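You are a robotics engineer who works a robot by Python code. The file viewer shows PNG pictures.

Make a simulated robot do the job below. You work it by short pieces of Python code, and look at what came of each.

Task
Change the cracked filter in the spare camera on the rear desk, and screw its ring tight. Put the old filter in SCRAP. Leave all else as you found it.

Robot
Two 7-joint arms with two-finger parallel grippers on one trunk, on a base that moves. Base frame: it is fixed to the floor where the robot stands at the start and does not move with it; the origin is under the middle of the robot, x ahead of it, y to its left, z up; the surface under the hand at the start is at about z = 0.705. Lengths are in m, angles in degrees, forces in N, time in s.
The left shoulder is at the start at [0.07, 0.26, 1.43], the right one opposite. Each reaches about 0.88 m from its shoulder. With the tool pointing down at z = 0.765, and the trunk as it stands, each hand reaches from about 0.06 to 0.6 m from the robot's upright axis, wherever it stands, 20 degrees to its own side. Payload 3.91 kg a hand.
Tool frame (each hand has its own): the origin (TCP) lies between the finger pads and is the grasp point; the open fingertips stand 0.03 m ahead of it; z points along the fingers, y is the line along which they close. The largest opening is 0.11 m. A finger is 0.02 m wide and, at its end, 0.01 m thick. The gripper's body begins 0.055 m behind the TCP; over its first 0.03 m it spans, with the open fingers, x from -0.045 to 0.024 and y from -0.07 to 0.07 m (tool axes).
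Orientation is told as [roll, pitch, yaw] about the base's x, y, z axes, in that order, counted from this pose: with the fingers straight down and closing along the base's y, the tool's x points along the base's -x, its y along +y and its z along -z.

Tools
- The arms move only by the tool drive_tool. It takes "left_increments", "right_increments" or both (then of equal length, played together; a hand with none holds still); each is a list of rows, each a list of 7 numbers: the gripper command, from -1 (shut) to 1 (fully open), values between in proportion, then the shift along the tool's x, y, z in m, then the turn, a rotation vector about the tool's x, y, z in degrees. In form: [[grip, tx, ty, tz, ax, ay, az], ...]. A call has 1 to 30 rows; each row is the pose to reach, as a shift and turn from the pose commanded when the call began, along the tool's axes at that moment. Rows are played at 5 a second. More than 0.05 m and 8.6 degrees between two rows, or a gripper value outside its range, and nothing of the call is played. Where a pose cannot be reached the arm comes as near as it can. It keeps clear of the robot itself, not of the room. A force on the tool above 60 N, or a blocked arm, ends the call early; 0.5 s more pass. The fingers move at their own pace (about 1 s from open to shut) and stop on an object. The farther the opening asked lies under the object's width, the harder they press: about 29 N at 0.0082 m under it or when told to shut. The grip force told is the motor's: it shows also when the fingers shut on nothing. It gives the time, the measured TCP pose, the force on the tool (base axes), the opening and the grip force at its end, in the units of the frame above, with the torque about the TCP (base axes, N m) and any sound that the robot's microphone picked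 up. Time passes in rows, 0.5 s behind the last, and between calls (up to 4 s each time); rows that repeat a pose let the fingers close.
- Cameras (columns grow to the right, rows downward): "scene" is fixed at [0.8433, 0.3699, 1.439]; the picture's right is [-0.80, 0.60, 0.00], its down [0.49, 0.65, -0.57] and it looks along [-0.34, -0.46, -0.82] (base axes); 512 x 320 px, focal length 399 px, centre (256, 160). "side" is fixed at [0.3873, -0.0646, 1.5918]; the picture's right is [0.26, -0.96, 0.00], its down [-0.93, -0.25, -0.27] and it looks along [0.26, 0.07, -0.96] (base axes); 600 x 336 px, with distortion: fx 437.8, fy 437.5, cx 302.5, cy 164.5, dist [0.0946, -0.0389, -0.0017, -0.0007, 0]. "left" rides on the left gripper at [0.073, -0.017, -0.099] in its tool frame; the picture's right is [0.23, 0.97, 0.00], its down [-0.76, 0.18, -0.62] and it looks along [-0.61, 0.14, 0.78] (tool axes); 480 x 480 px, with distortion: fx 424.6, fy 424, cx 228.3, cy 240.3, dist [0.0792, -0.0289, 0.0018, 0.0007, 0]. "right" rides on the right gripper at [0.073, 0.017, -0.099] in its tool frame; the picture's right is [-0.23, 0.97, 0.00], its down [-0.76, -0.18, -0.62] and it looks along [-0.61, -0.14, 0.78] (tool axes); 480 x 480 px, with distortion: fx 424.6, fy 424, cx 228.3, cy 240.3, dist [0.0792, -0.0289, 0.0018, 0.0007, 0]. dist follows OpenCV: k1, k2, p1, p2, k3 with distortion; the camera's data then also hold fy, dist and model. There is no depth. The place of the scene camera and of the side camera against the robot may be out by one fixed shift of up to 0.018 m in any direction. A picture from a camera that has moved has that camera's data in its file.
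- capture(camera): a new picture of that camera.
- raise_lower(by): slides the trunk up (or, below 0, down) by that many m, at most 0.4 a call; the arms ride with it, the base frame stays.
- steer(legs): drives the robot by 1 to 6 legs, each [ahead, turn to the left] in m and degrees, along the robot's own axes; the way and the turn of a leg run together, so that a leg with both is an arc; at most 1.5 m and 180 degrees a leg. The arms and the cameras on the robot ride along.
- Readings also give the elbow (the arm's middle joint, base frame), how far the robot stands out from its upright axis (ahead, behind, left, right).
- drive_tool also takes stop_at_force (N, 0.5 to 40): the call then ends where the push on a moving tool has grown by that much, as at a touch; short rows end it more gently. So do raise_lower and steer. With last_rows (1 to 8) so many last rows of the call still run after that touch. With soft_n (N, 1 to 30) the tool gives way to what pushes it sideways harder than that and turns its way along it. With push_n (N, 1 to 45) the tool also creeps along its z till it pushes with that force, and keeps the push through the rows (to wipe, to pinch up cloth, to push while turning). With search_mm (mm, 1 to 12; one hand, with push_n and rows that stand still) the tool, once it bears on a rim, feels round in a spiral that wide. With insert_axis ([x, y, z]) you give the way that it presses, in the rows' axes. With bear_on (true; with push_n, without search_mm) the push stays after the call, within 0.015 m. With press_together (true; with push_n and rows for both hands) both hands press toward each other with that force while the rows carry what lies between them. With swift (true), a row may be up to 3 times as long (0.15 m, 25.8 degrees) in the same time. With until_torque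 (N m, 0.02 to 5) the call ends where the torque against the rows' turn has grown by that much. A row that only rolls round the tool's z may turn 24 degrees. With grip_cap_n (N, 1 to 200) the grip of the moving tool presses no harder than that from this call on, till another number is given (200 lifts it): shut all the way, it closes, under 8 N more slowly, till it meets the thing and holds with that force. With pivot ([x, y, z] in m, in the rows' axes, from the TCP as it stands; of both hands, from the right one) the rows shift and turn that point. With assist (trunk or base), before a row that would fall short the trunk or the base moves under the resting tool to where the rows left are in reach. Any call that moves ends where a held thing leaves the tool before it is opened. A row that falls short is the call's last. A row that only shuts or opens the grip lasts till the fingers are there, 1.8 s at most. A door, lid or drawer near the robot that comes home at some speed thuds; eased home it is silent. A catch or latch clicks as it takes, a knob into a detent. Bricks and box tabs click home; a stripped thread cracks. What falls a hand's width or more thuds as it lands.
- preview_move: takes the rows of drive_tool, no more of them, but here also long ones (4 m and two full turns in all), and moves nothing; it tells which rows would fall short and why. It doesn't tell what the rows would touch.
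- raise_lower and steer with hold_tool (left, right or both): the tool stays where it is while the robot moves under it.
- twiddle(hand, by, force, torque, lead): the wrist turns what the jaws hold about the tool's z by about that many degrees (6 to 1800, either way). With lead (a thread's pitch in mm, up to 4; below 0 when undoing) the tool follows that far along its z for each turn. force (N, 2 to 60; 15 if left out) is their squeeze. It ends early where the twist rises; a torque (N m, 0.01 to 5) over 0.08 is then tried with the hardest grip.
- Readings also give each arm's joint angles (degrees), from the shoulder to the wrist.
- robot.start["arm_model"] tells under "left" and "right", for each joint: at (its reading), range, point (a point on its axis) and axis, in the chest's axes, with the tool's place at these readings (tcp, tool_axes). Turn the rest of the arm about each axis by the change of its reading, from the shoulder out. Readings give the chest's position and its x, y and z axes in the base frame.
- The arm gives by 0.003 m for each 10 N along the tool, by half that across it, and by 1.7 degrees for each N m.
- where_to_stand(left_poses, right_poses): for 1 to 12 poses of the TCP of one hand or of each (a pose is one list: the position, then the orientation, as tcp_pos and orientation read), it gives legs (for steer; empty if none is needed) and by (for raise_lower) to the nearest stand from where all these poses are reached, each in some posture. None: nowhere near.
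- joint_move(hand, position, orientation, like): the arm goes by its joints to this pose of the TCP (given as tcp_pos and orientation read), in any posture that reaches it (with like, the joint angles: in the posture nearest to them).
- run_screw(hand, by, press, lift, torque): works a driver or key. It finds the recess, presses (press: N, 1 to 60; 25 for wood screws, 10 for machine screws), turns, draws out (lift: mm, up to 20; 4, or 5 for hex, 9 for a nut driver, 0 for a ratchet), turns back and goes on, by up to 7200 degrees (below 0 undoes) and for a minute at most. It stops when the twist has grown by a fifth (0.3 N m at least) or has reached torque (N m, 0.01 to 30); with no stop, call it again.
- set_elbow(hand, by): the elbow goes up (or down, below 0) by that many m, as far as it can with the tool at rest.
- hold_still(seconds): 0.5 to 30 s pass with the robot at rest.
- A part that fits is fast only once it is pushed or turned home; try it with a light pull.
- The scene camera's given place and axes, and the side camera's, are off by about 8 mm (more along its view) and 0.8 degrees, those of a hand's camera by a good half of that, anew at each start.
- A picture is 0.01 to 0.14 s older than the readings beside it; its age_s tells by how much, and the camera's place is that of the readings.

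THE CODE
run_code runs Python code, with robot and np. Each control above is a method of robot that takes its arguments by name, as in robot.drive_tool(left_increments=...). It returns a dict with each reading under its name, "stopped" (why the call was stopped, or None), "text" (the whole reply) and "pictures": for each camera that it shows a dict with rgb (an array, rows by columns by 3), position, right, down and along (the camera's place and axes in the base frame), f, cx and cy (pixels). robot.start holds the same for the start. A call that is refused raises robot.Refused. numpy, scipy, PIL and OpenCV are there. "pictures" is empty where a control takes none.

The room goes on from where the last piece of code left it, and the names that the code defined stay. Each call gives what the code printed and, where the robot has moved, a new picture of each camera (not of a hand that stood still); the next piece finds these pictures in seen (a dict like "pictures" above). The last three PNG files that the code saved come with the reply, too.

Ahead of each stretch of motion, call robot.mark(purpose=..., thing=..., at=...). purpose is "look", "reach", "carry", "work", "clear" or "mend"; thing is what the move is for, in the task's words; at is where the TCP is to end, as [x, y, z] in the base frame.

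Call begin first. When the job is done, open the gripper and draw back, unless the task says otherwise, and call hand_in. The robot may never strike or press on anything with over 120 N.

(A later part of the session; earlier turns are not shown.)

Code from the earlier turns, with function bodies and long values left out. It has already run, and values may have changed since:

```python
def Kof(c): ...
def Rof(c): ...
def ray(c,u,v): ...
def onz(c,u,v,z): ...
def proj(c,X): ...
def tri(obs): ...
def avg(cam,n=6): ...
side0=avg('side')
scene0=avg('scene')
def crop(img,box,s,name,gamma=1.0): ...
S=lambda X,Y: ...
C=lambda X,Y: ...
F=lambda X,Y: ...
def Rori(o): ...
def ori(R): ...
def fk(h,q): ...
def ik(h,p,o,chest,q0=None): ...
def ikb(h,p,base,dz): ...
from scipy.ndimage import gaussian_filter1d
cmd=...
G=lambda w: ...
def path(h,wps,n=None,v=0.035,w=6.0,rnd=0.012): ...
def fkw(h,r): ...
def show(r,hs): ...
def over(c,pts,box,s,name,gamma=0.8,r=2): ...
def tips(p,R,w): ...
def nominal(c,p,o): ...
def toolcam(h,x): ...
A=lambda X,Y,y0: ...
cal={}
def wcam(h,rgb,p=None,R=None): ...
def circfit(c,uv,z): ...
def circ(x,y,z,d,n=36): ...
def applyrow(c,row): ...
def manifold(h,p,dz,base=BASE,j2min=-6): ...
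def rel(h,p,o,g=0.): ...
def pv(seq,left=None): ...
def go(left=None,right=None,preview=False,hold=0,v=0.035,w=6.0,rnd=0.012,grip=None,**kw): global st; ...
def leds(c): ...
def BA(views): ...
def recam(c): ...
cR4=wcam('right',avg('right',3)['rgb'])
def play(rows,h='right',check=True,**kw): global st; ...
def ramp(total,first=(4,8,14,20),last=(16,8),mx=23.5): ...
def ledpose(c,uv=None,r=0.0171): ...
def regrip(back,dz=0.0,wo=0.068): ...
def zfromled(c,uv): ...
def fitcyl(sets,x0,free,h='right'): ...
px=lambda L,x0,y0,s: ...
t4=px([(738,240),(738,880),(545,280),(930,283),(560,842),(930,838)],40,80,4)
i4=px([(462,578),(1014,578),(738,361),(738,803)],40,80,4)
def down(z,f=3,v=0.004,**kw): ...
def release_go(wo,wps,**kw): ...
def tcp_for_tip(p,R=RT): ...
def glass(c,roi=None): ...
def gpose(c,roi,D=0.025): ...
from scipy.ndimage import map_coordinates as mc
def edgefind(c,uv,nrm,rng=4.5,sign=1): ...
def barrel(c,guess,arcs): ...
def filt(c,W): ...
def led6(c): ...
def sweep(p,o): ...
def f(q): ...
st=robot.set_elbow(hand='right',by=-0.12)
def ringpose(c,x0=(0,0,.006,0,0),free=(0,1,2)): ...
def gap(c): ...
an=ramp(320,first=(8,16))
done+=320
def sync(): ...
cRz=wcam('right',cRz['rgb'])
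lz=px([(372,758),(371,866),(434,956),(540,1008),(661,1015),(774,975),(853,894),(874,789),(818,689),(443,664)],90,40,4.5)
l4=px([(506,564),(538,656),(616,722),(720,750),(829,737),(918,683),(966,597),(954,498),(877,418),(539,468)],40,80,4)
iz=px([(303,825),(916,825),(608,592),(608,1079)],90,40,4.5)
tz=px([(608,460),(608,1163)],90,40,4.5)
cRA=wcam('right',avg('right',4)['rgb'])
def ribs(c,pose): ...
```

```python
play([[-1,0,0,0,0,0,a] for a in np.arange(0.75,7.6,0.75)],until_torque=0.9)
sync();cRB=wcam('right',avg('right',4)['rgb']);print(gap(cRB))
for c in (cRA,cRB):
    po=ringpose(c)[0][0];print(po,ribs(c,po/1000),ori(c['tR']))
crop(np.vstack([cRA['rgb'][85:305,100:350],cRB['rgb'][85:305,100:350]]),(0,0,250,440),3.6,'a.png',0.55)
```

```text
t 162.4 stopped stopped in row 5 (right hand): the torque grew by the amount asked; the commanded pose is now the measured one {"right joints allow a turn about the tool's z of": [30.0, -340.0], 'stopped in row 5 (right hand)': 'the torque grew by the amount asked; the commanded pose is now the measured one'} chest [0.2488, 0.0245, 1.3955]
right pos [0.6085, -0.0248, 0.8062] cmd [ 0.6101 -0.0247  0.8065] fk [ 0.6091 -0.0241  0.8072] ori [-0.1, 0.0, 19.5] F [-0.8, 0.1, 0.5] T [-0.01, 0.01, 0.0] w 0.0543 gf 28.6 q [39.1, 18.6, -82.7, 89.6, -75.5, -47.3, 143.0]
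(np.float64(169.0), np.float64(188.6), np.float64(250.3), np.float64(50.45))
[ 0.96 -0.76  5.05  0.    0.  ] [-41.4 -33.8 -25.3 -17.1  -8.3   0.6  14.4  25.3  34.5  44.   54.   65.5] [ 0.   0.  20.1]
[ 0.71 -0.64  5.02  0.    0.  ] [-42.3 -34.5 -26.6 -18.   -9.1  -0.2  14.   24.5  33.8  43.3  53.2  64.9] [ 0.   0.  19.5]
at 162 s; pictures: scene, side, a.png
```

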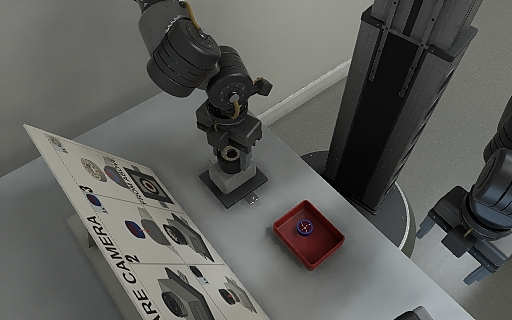

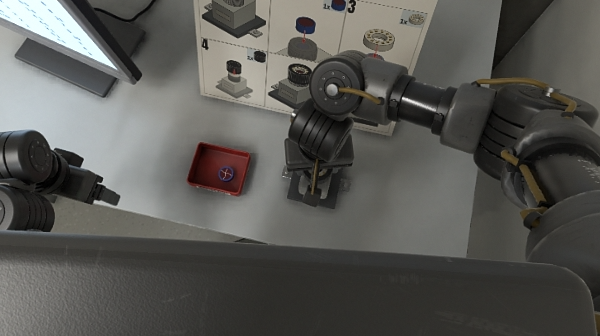

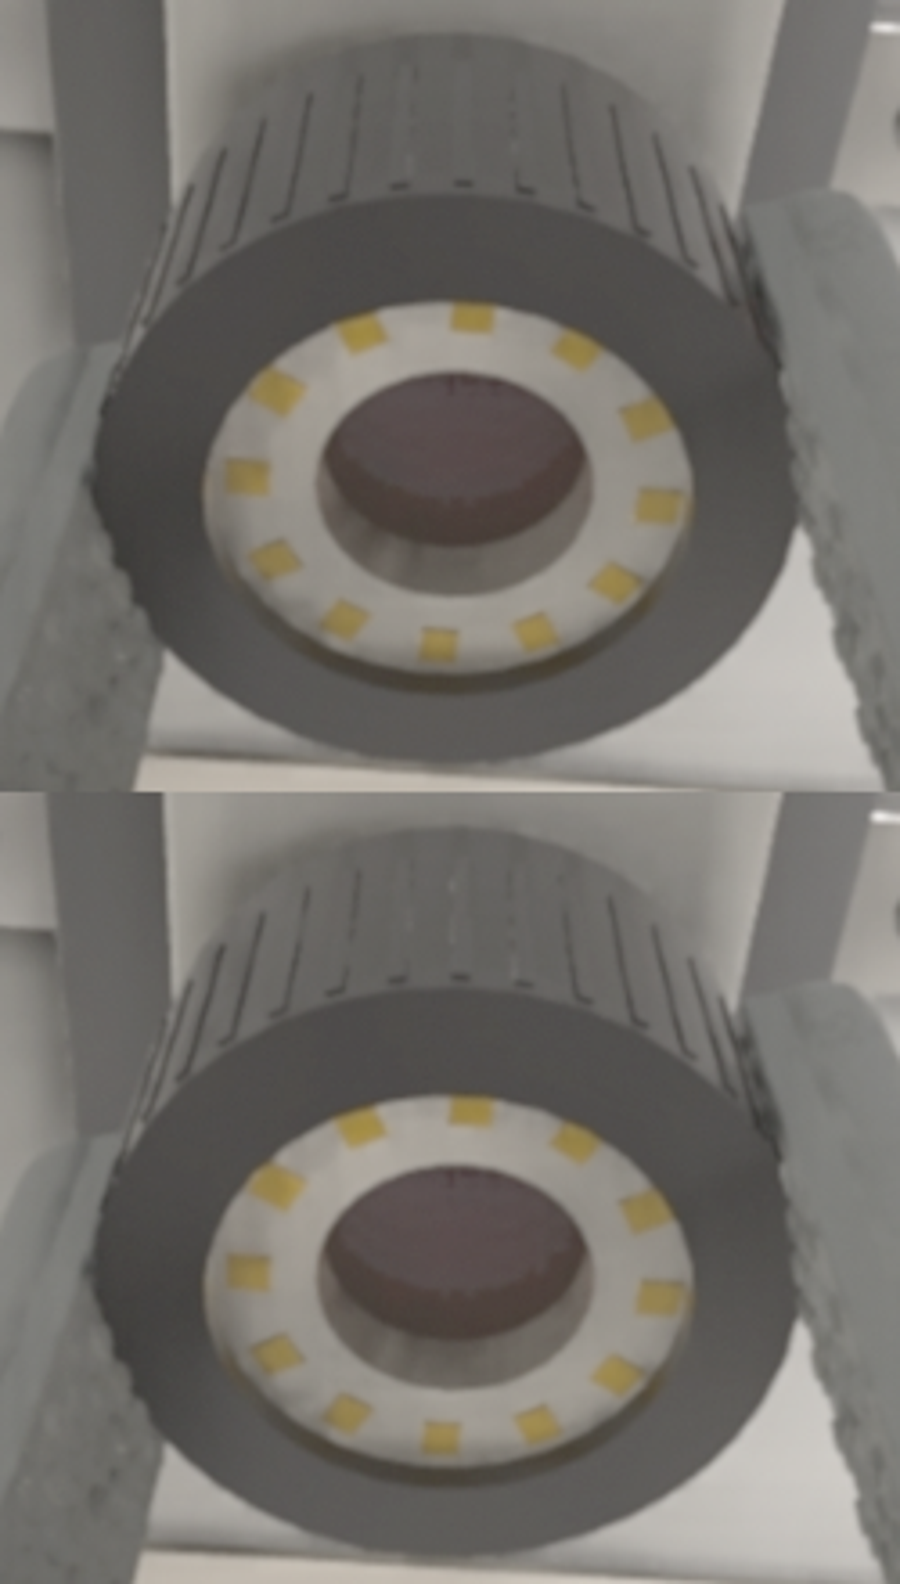

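```python
robot.mark(purpose='clear',thing="spare camera's ring",at=[0.53,-0.10,0.885])
p=cmd['right'][0].copy()
release_go(0.08,[(p+[0,0,0.05],None,None),([0.53,-0.10,0.885],[0,0,45],1.0)],rnd=0.008,v=0.03)
print(st['right_elbow'])
cE=avg('right',3);sd=avg('side',4);sc=avg('scene',4)
crop(cE['rgb'],(80,100,400,400),4,'a.png',0.6)
crop(np.vstack([scene0['rgb'],sc['rgb']]),(0,0,512,640),2.2,'b.png',0.8)
crop(np.vstack([side0['rgb'],sd['rgb']]),(0,0,600,672),2.2,'c.png',0.8)
```

```text
t 165.2 stopped None {"right joints allow a turn about the tool's z of": [10.0, -330.0]} chest [0.249, 0.0244, 1.3954]
right pos [0.5286, -0.1018, 0.8869] cmd [ 0.53  -0.1    0.885] fk [ 0.5294 -0.101   0.8856] ori [-0.3, 0.1, 45.3] F [-0.1, -0.7, -0.1] T [0.0, -0.03, 0.01] w 0.1084 gf 0.1 q [60.3, 21.7, -118.2, 123.8, -72.5, -44.5, 158.2]
[0.6897, -0.2699, 1.2005]
at 165 s; pictures: scene, right, side, a.png, b.png, c.png
```

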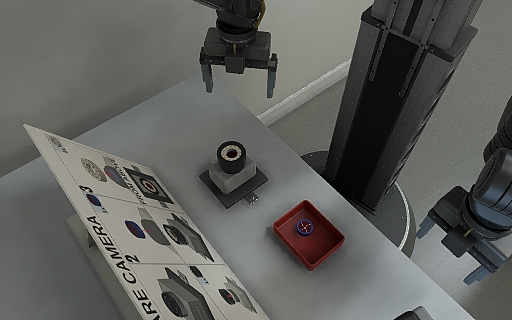

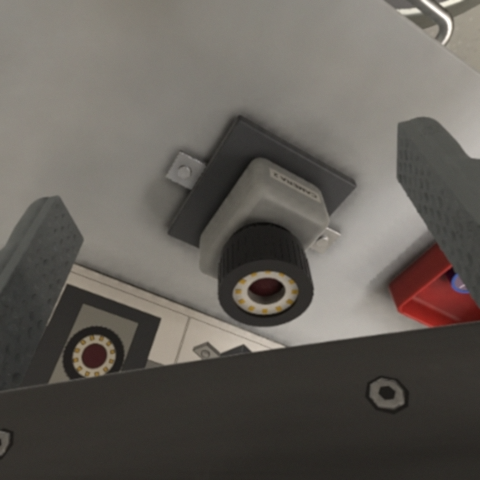

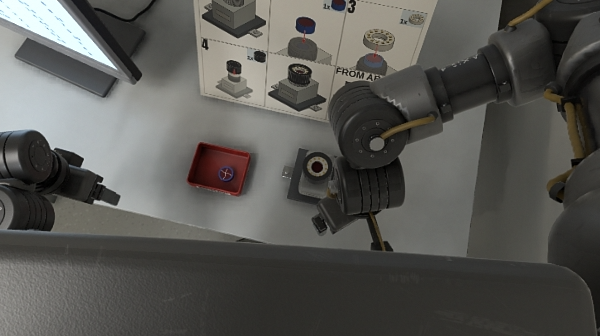

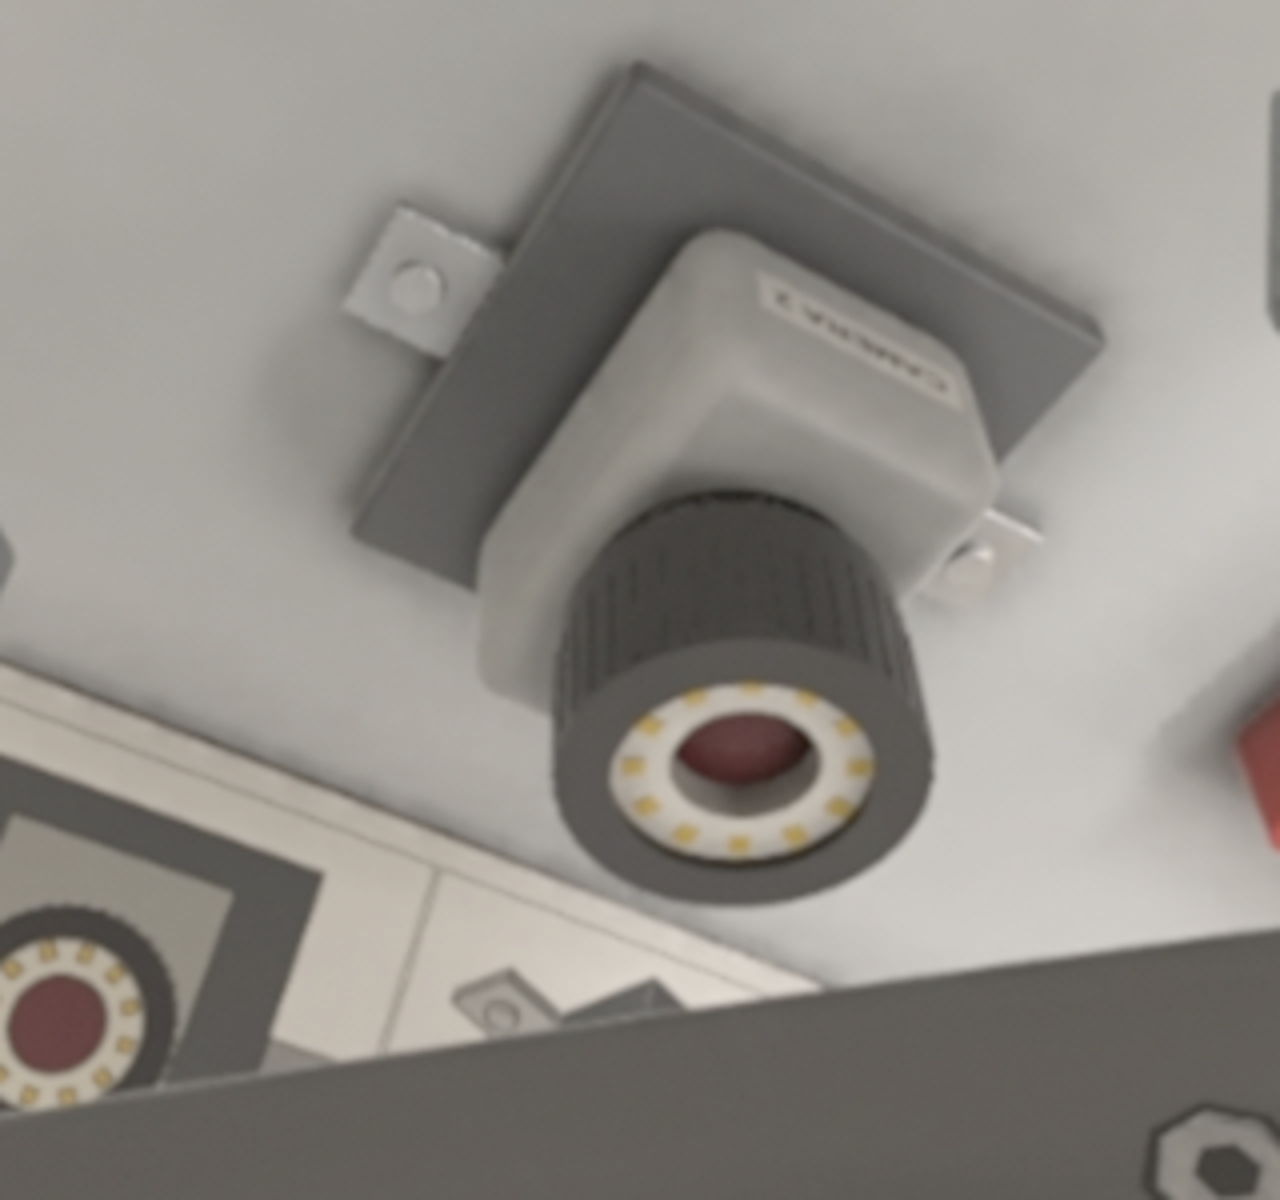

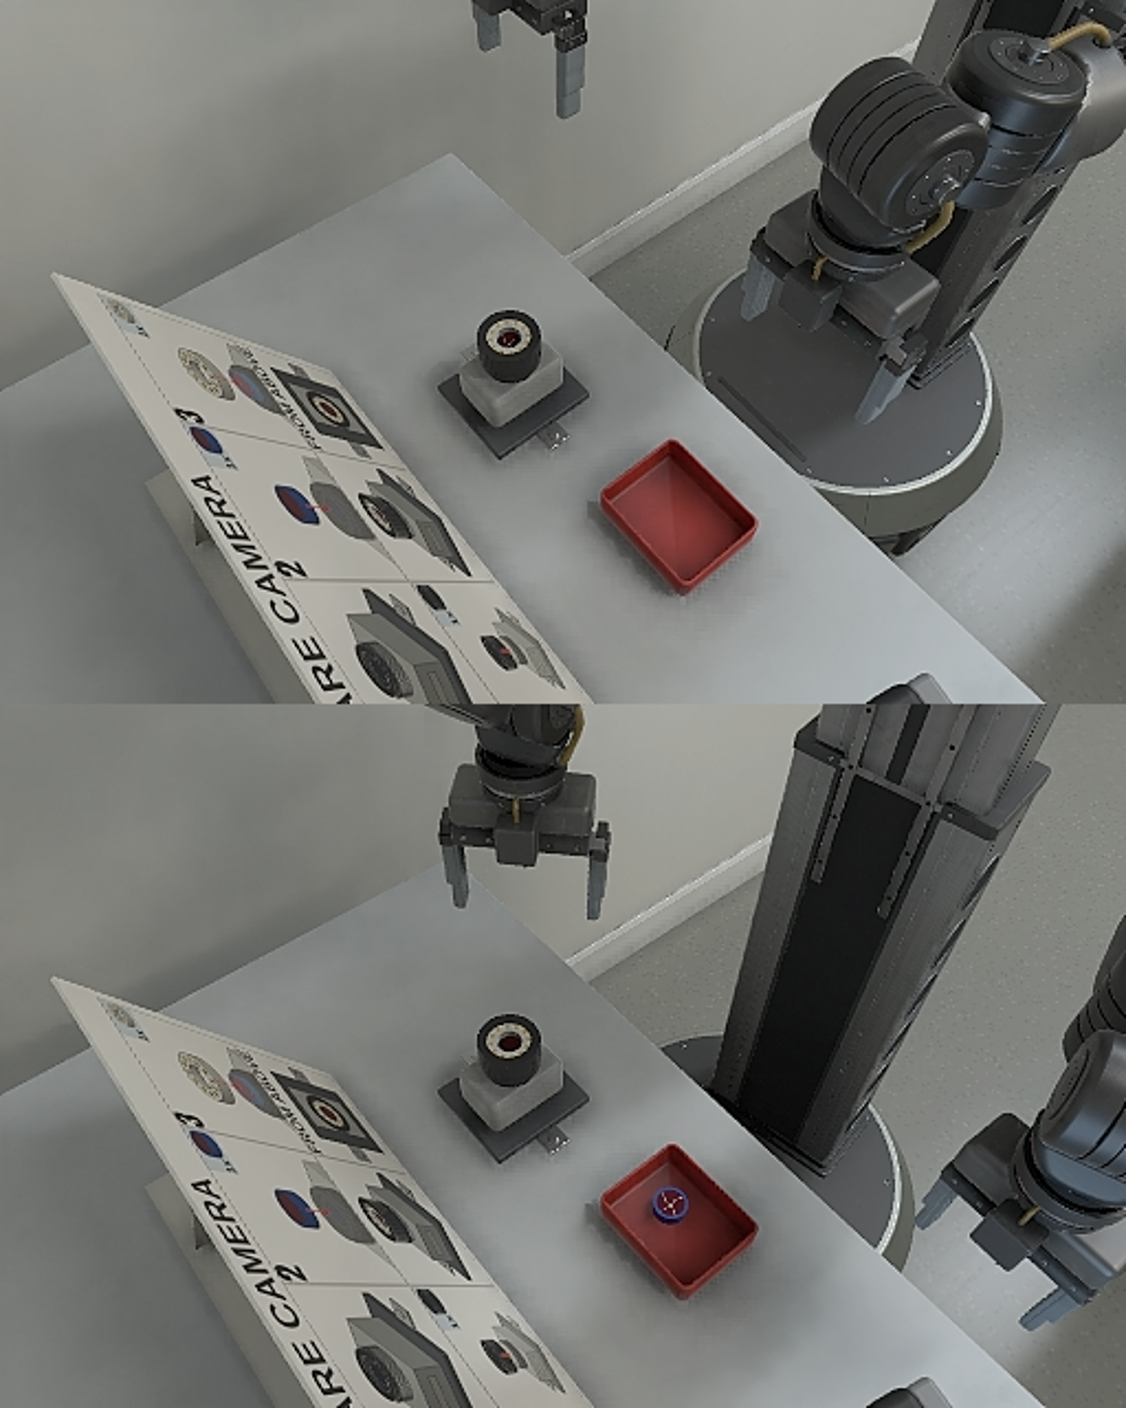

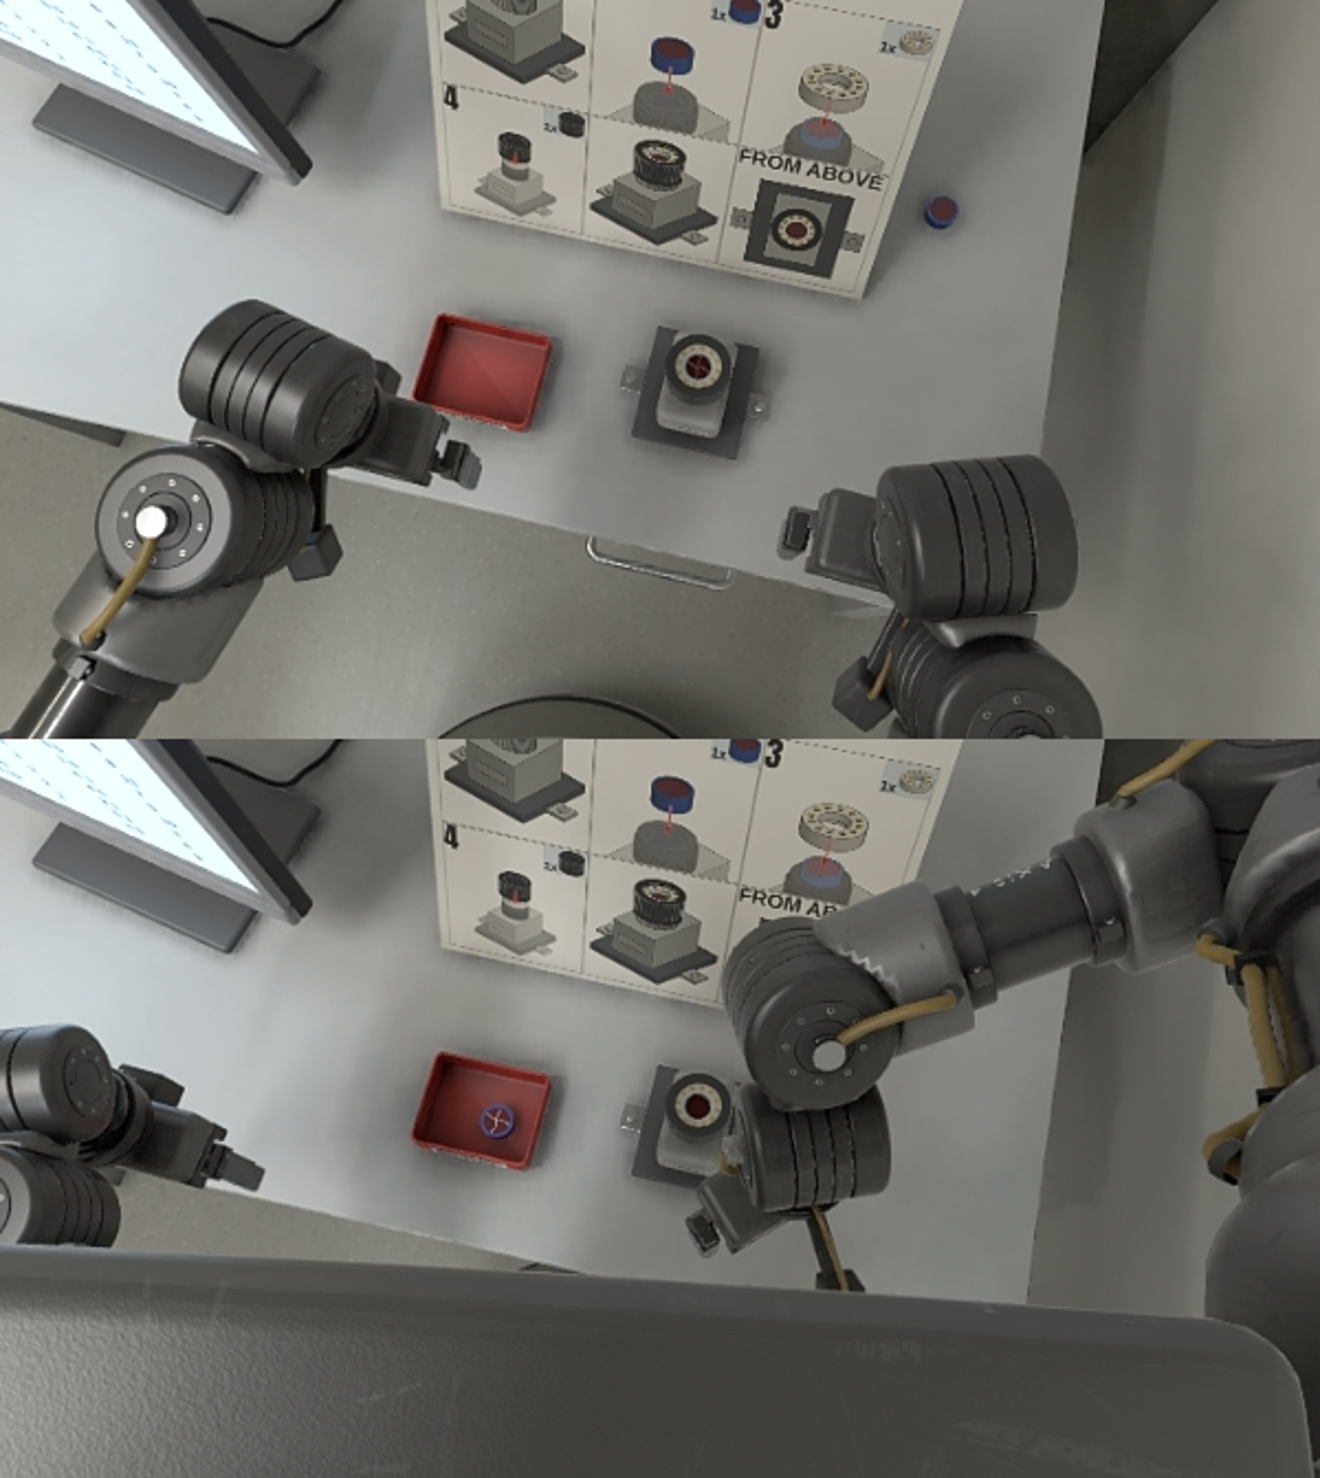

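Request:
hand_in()

```text
Handed in.
```

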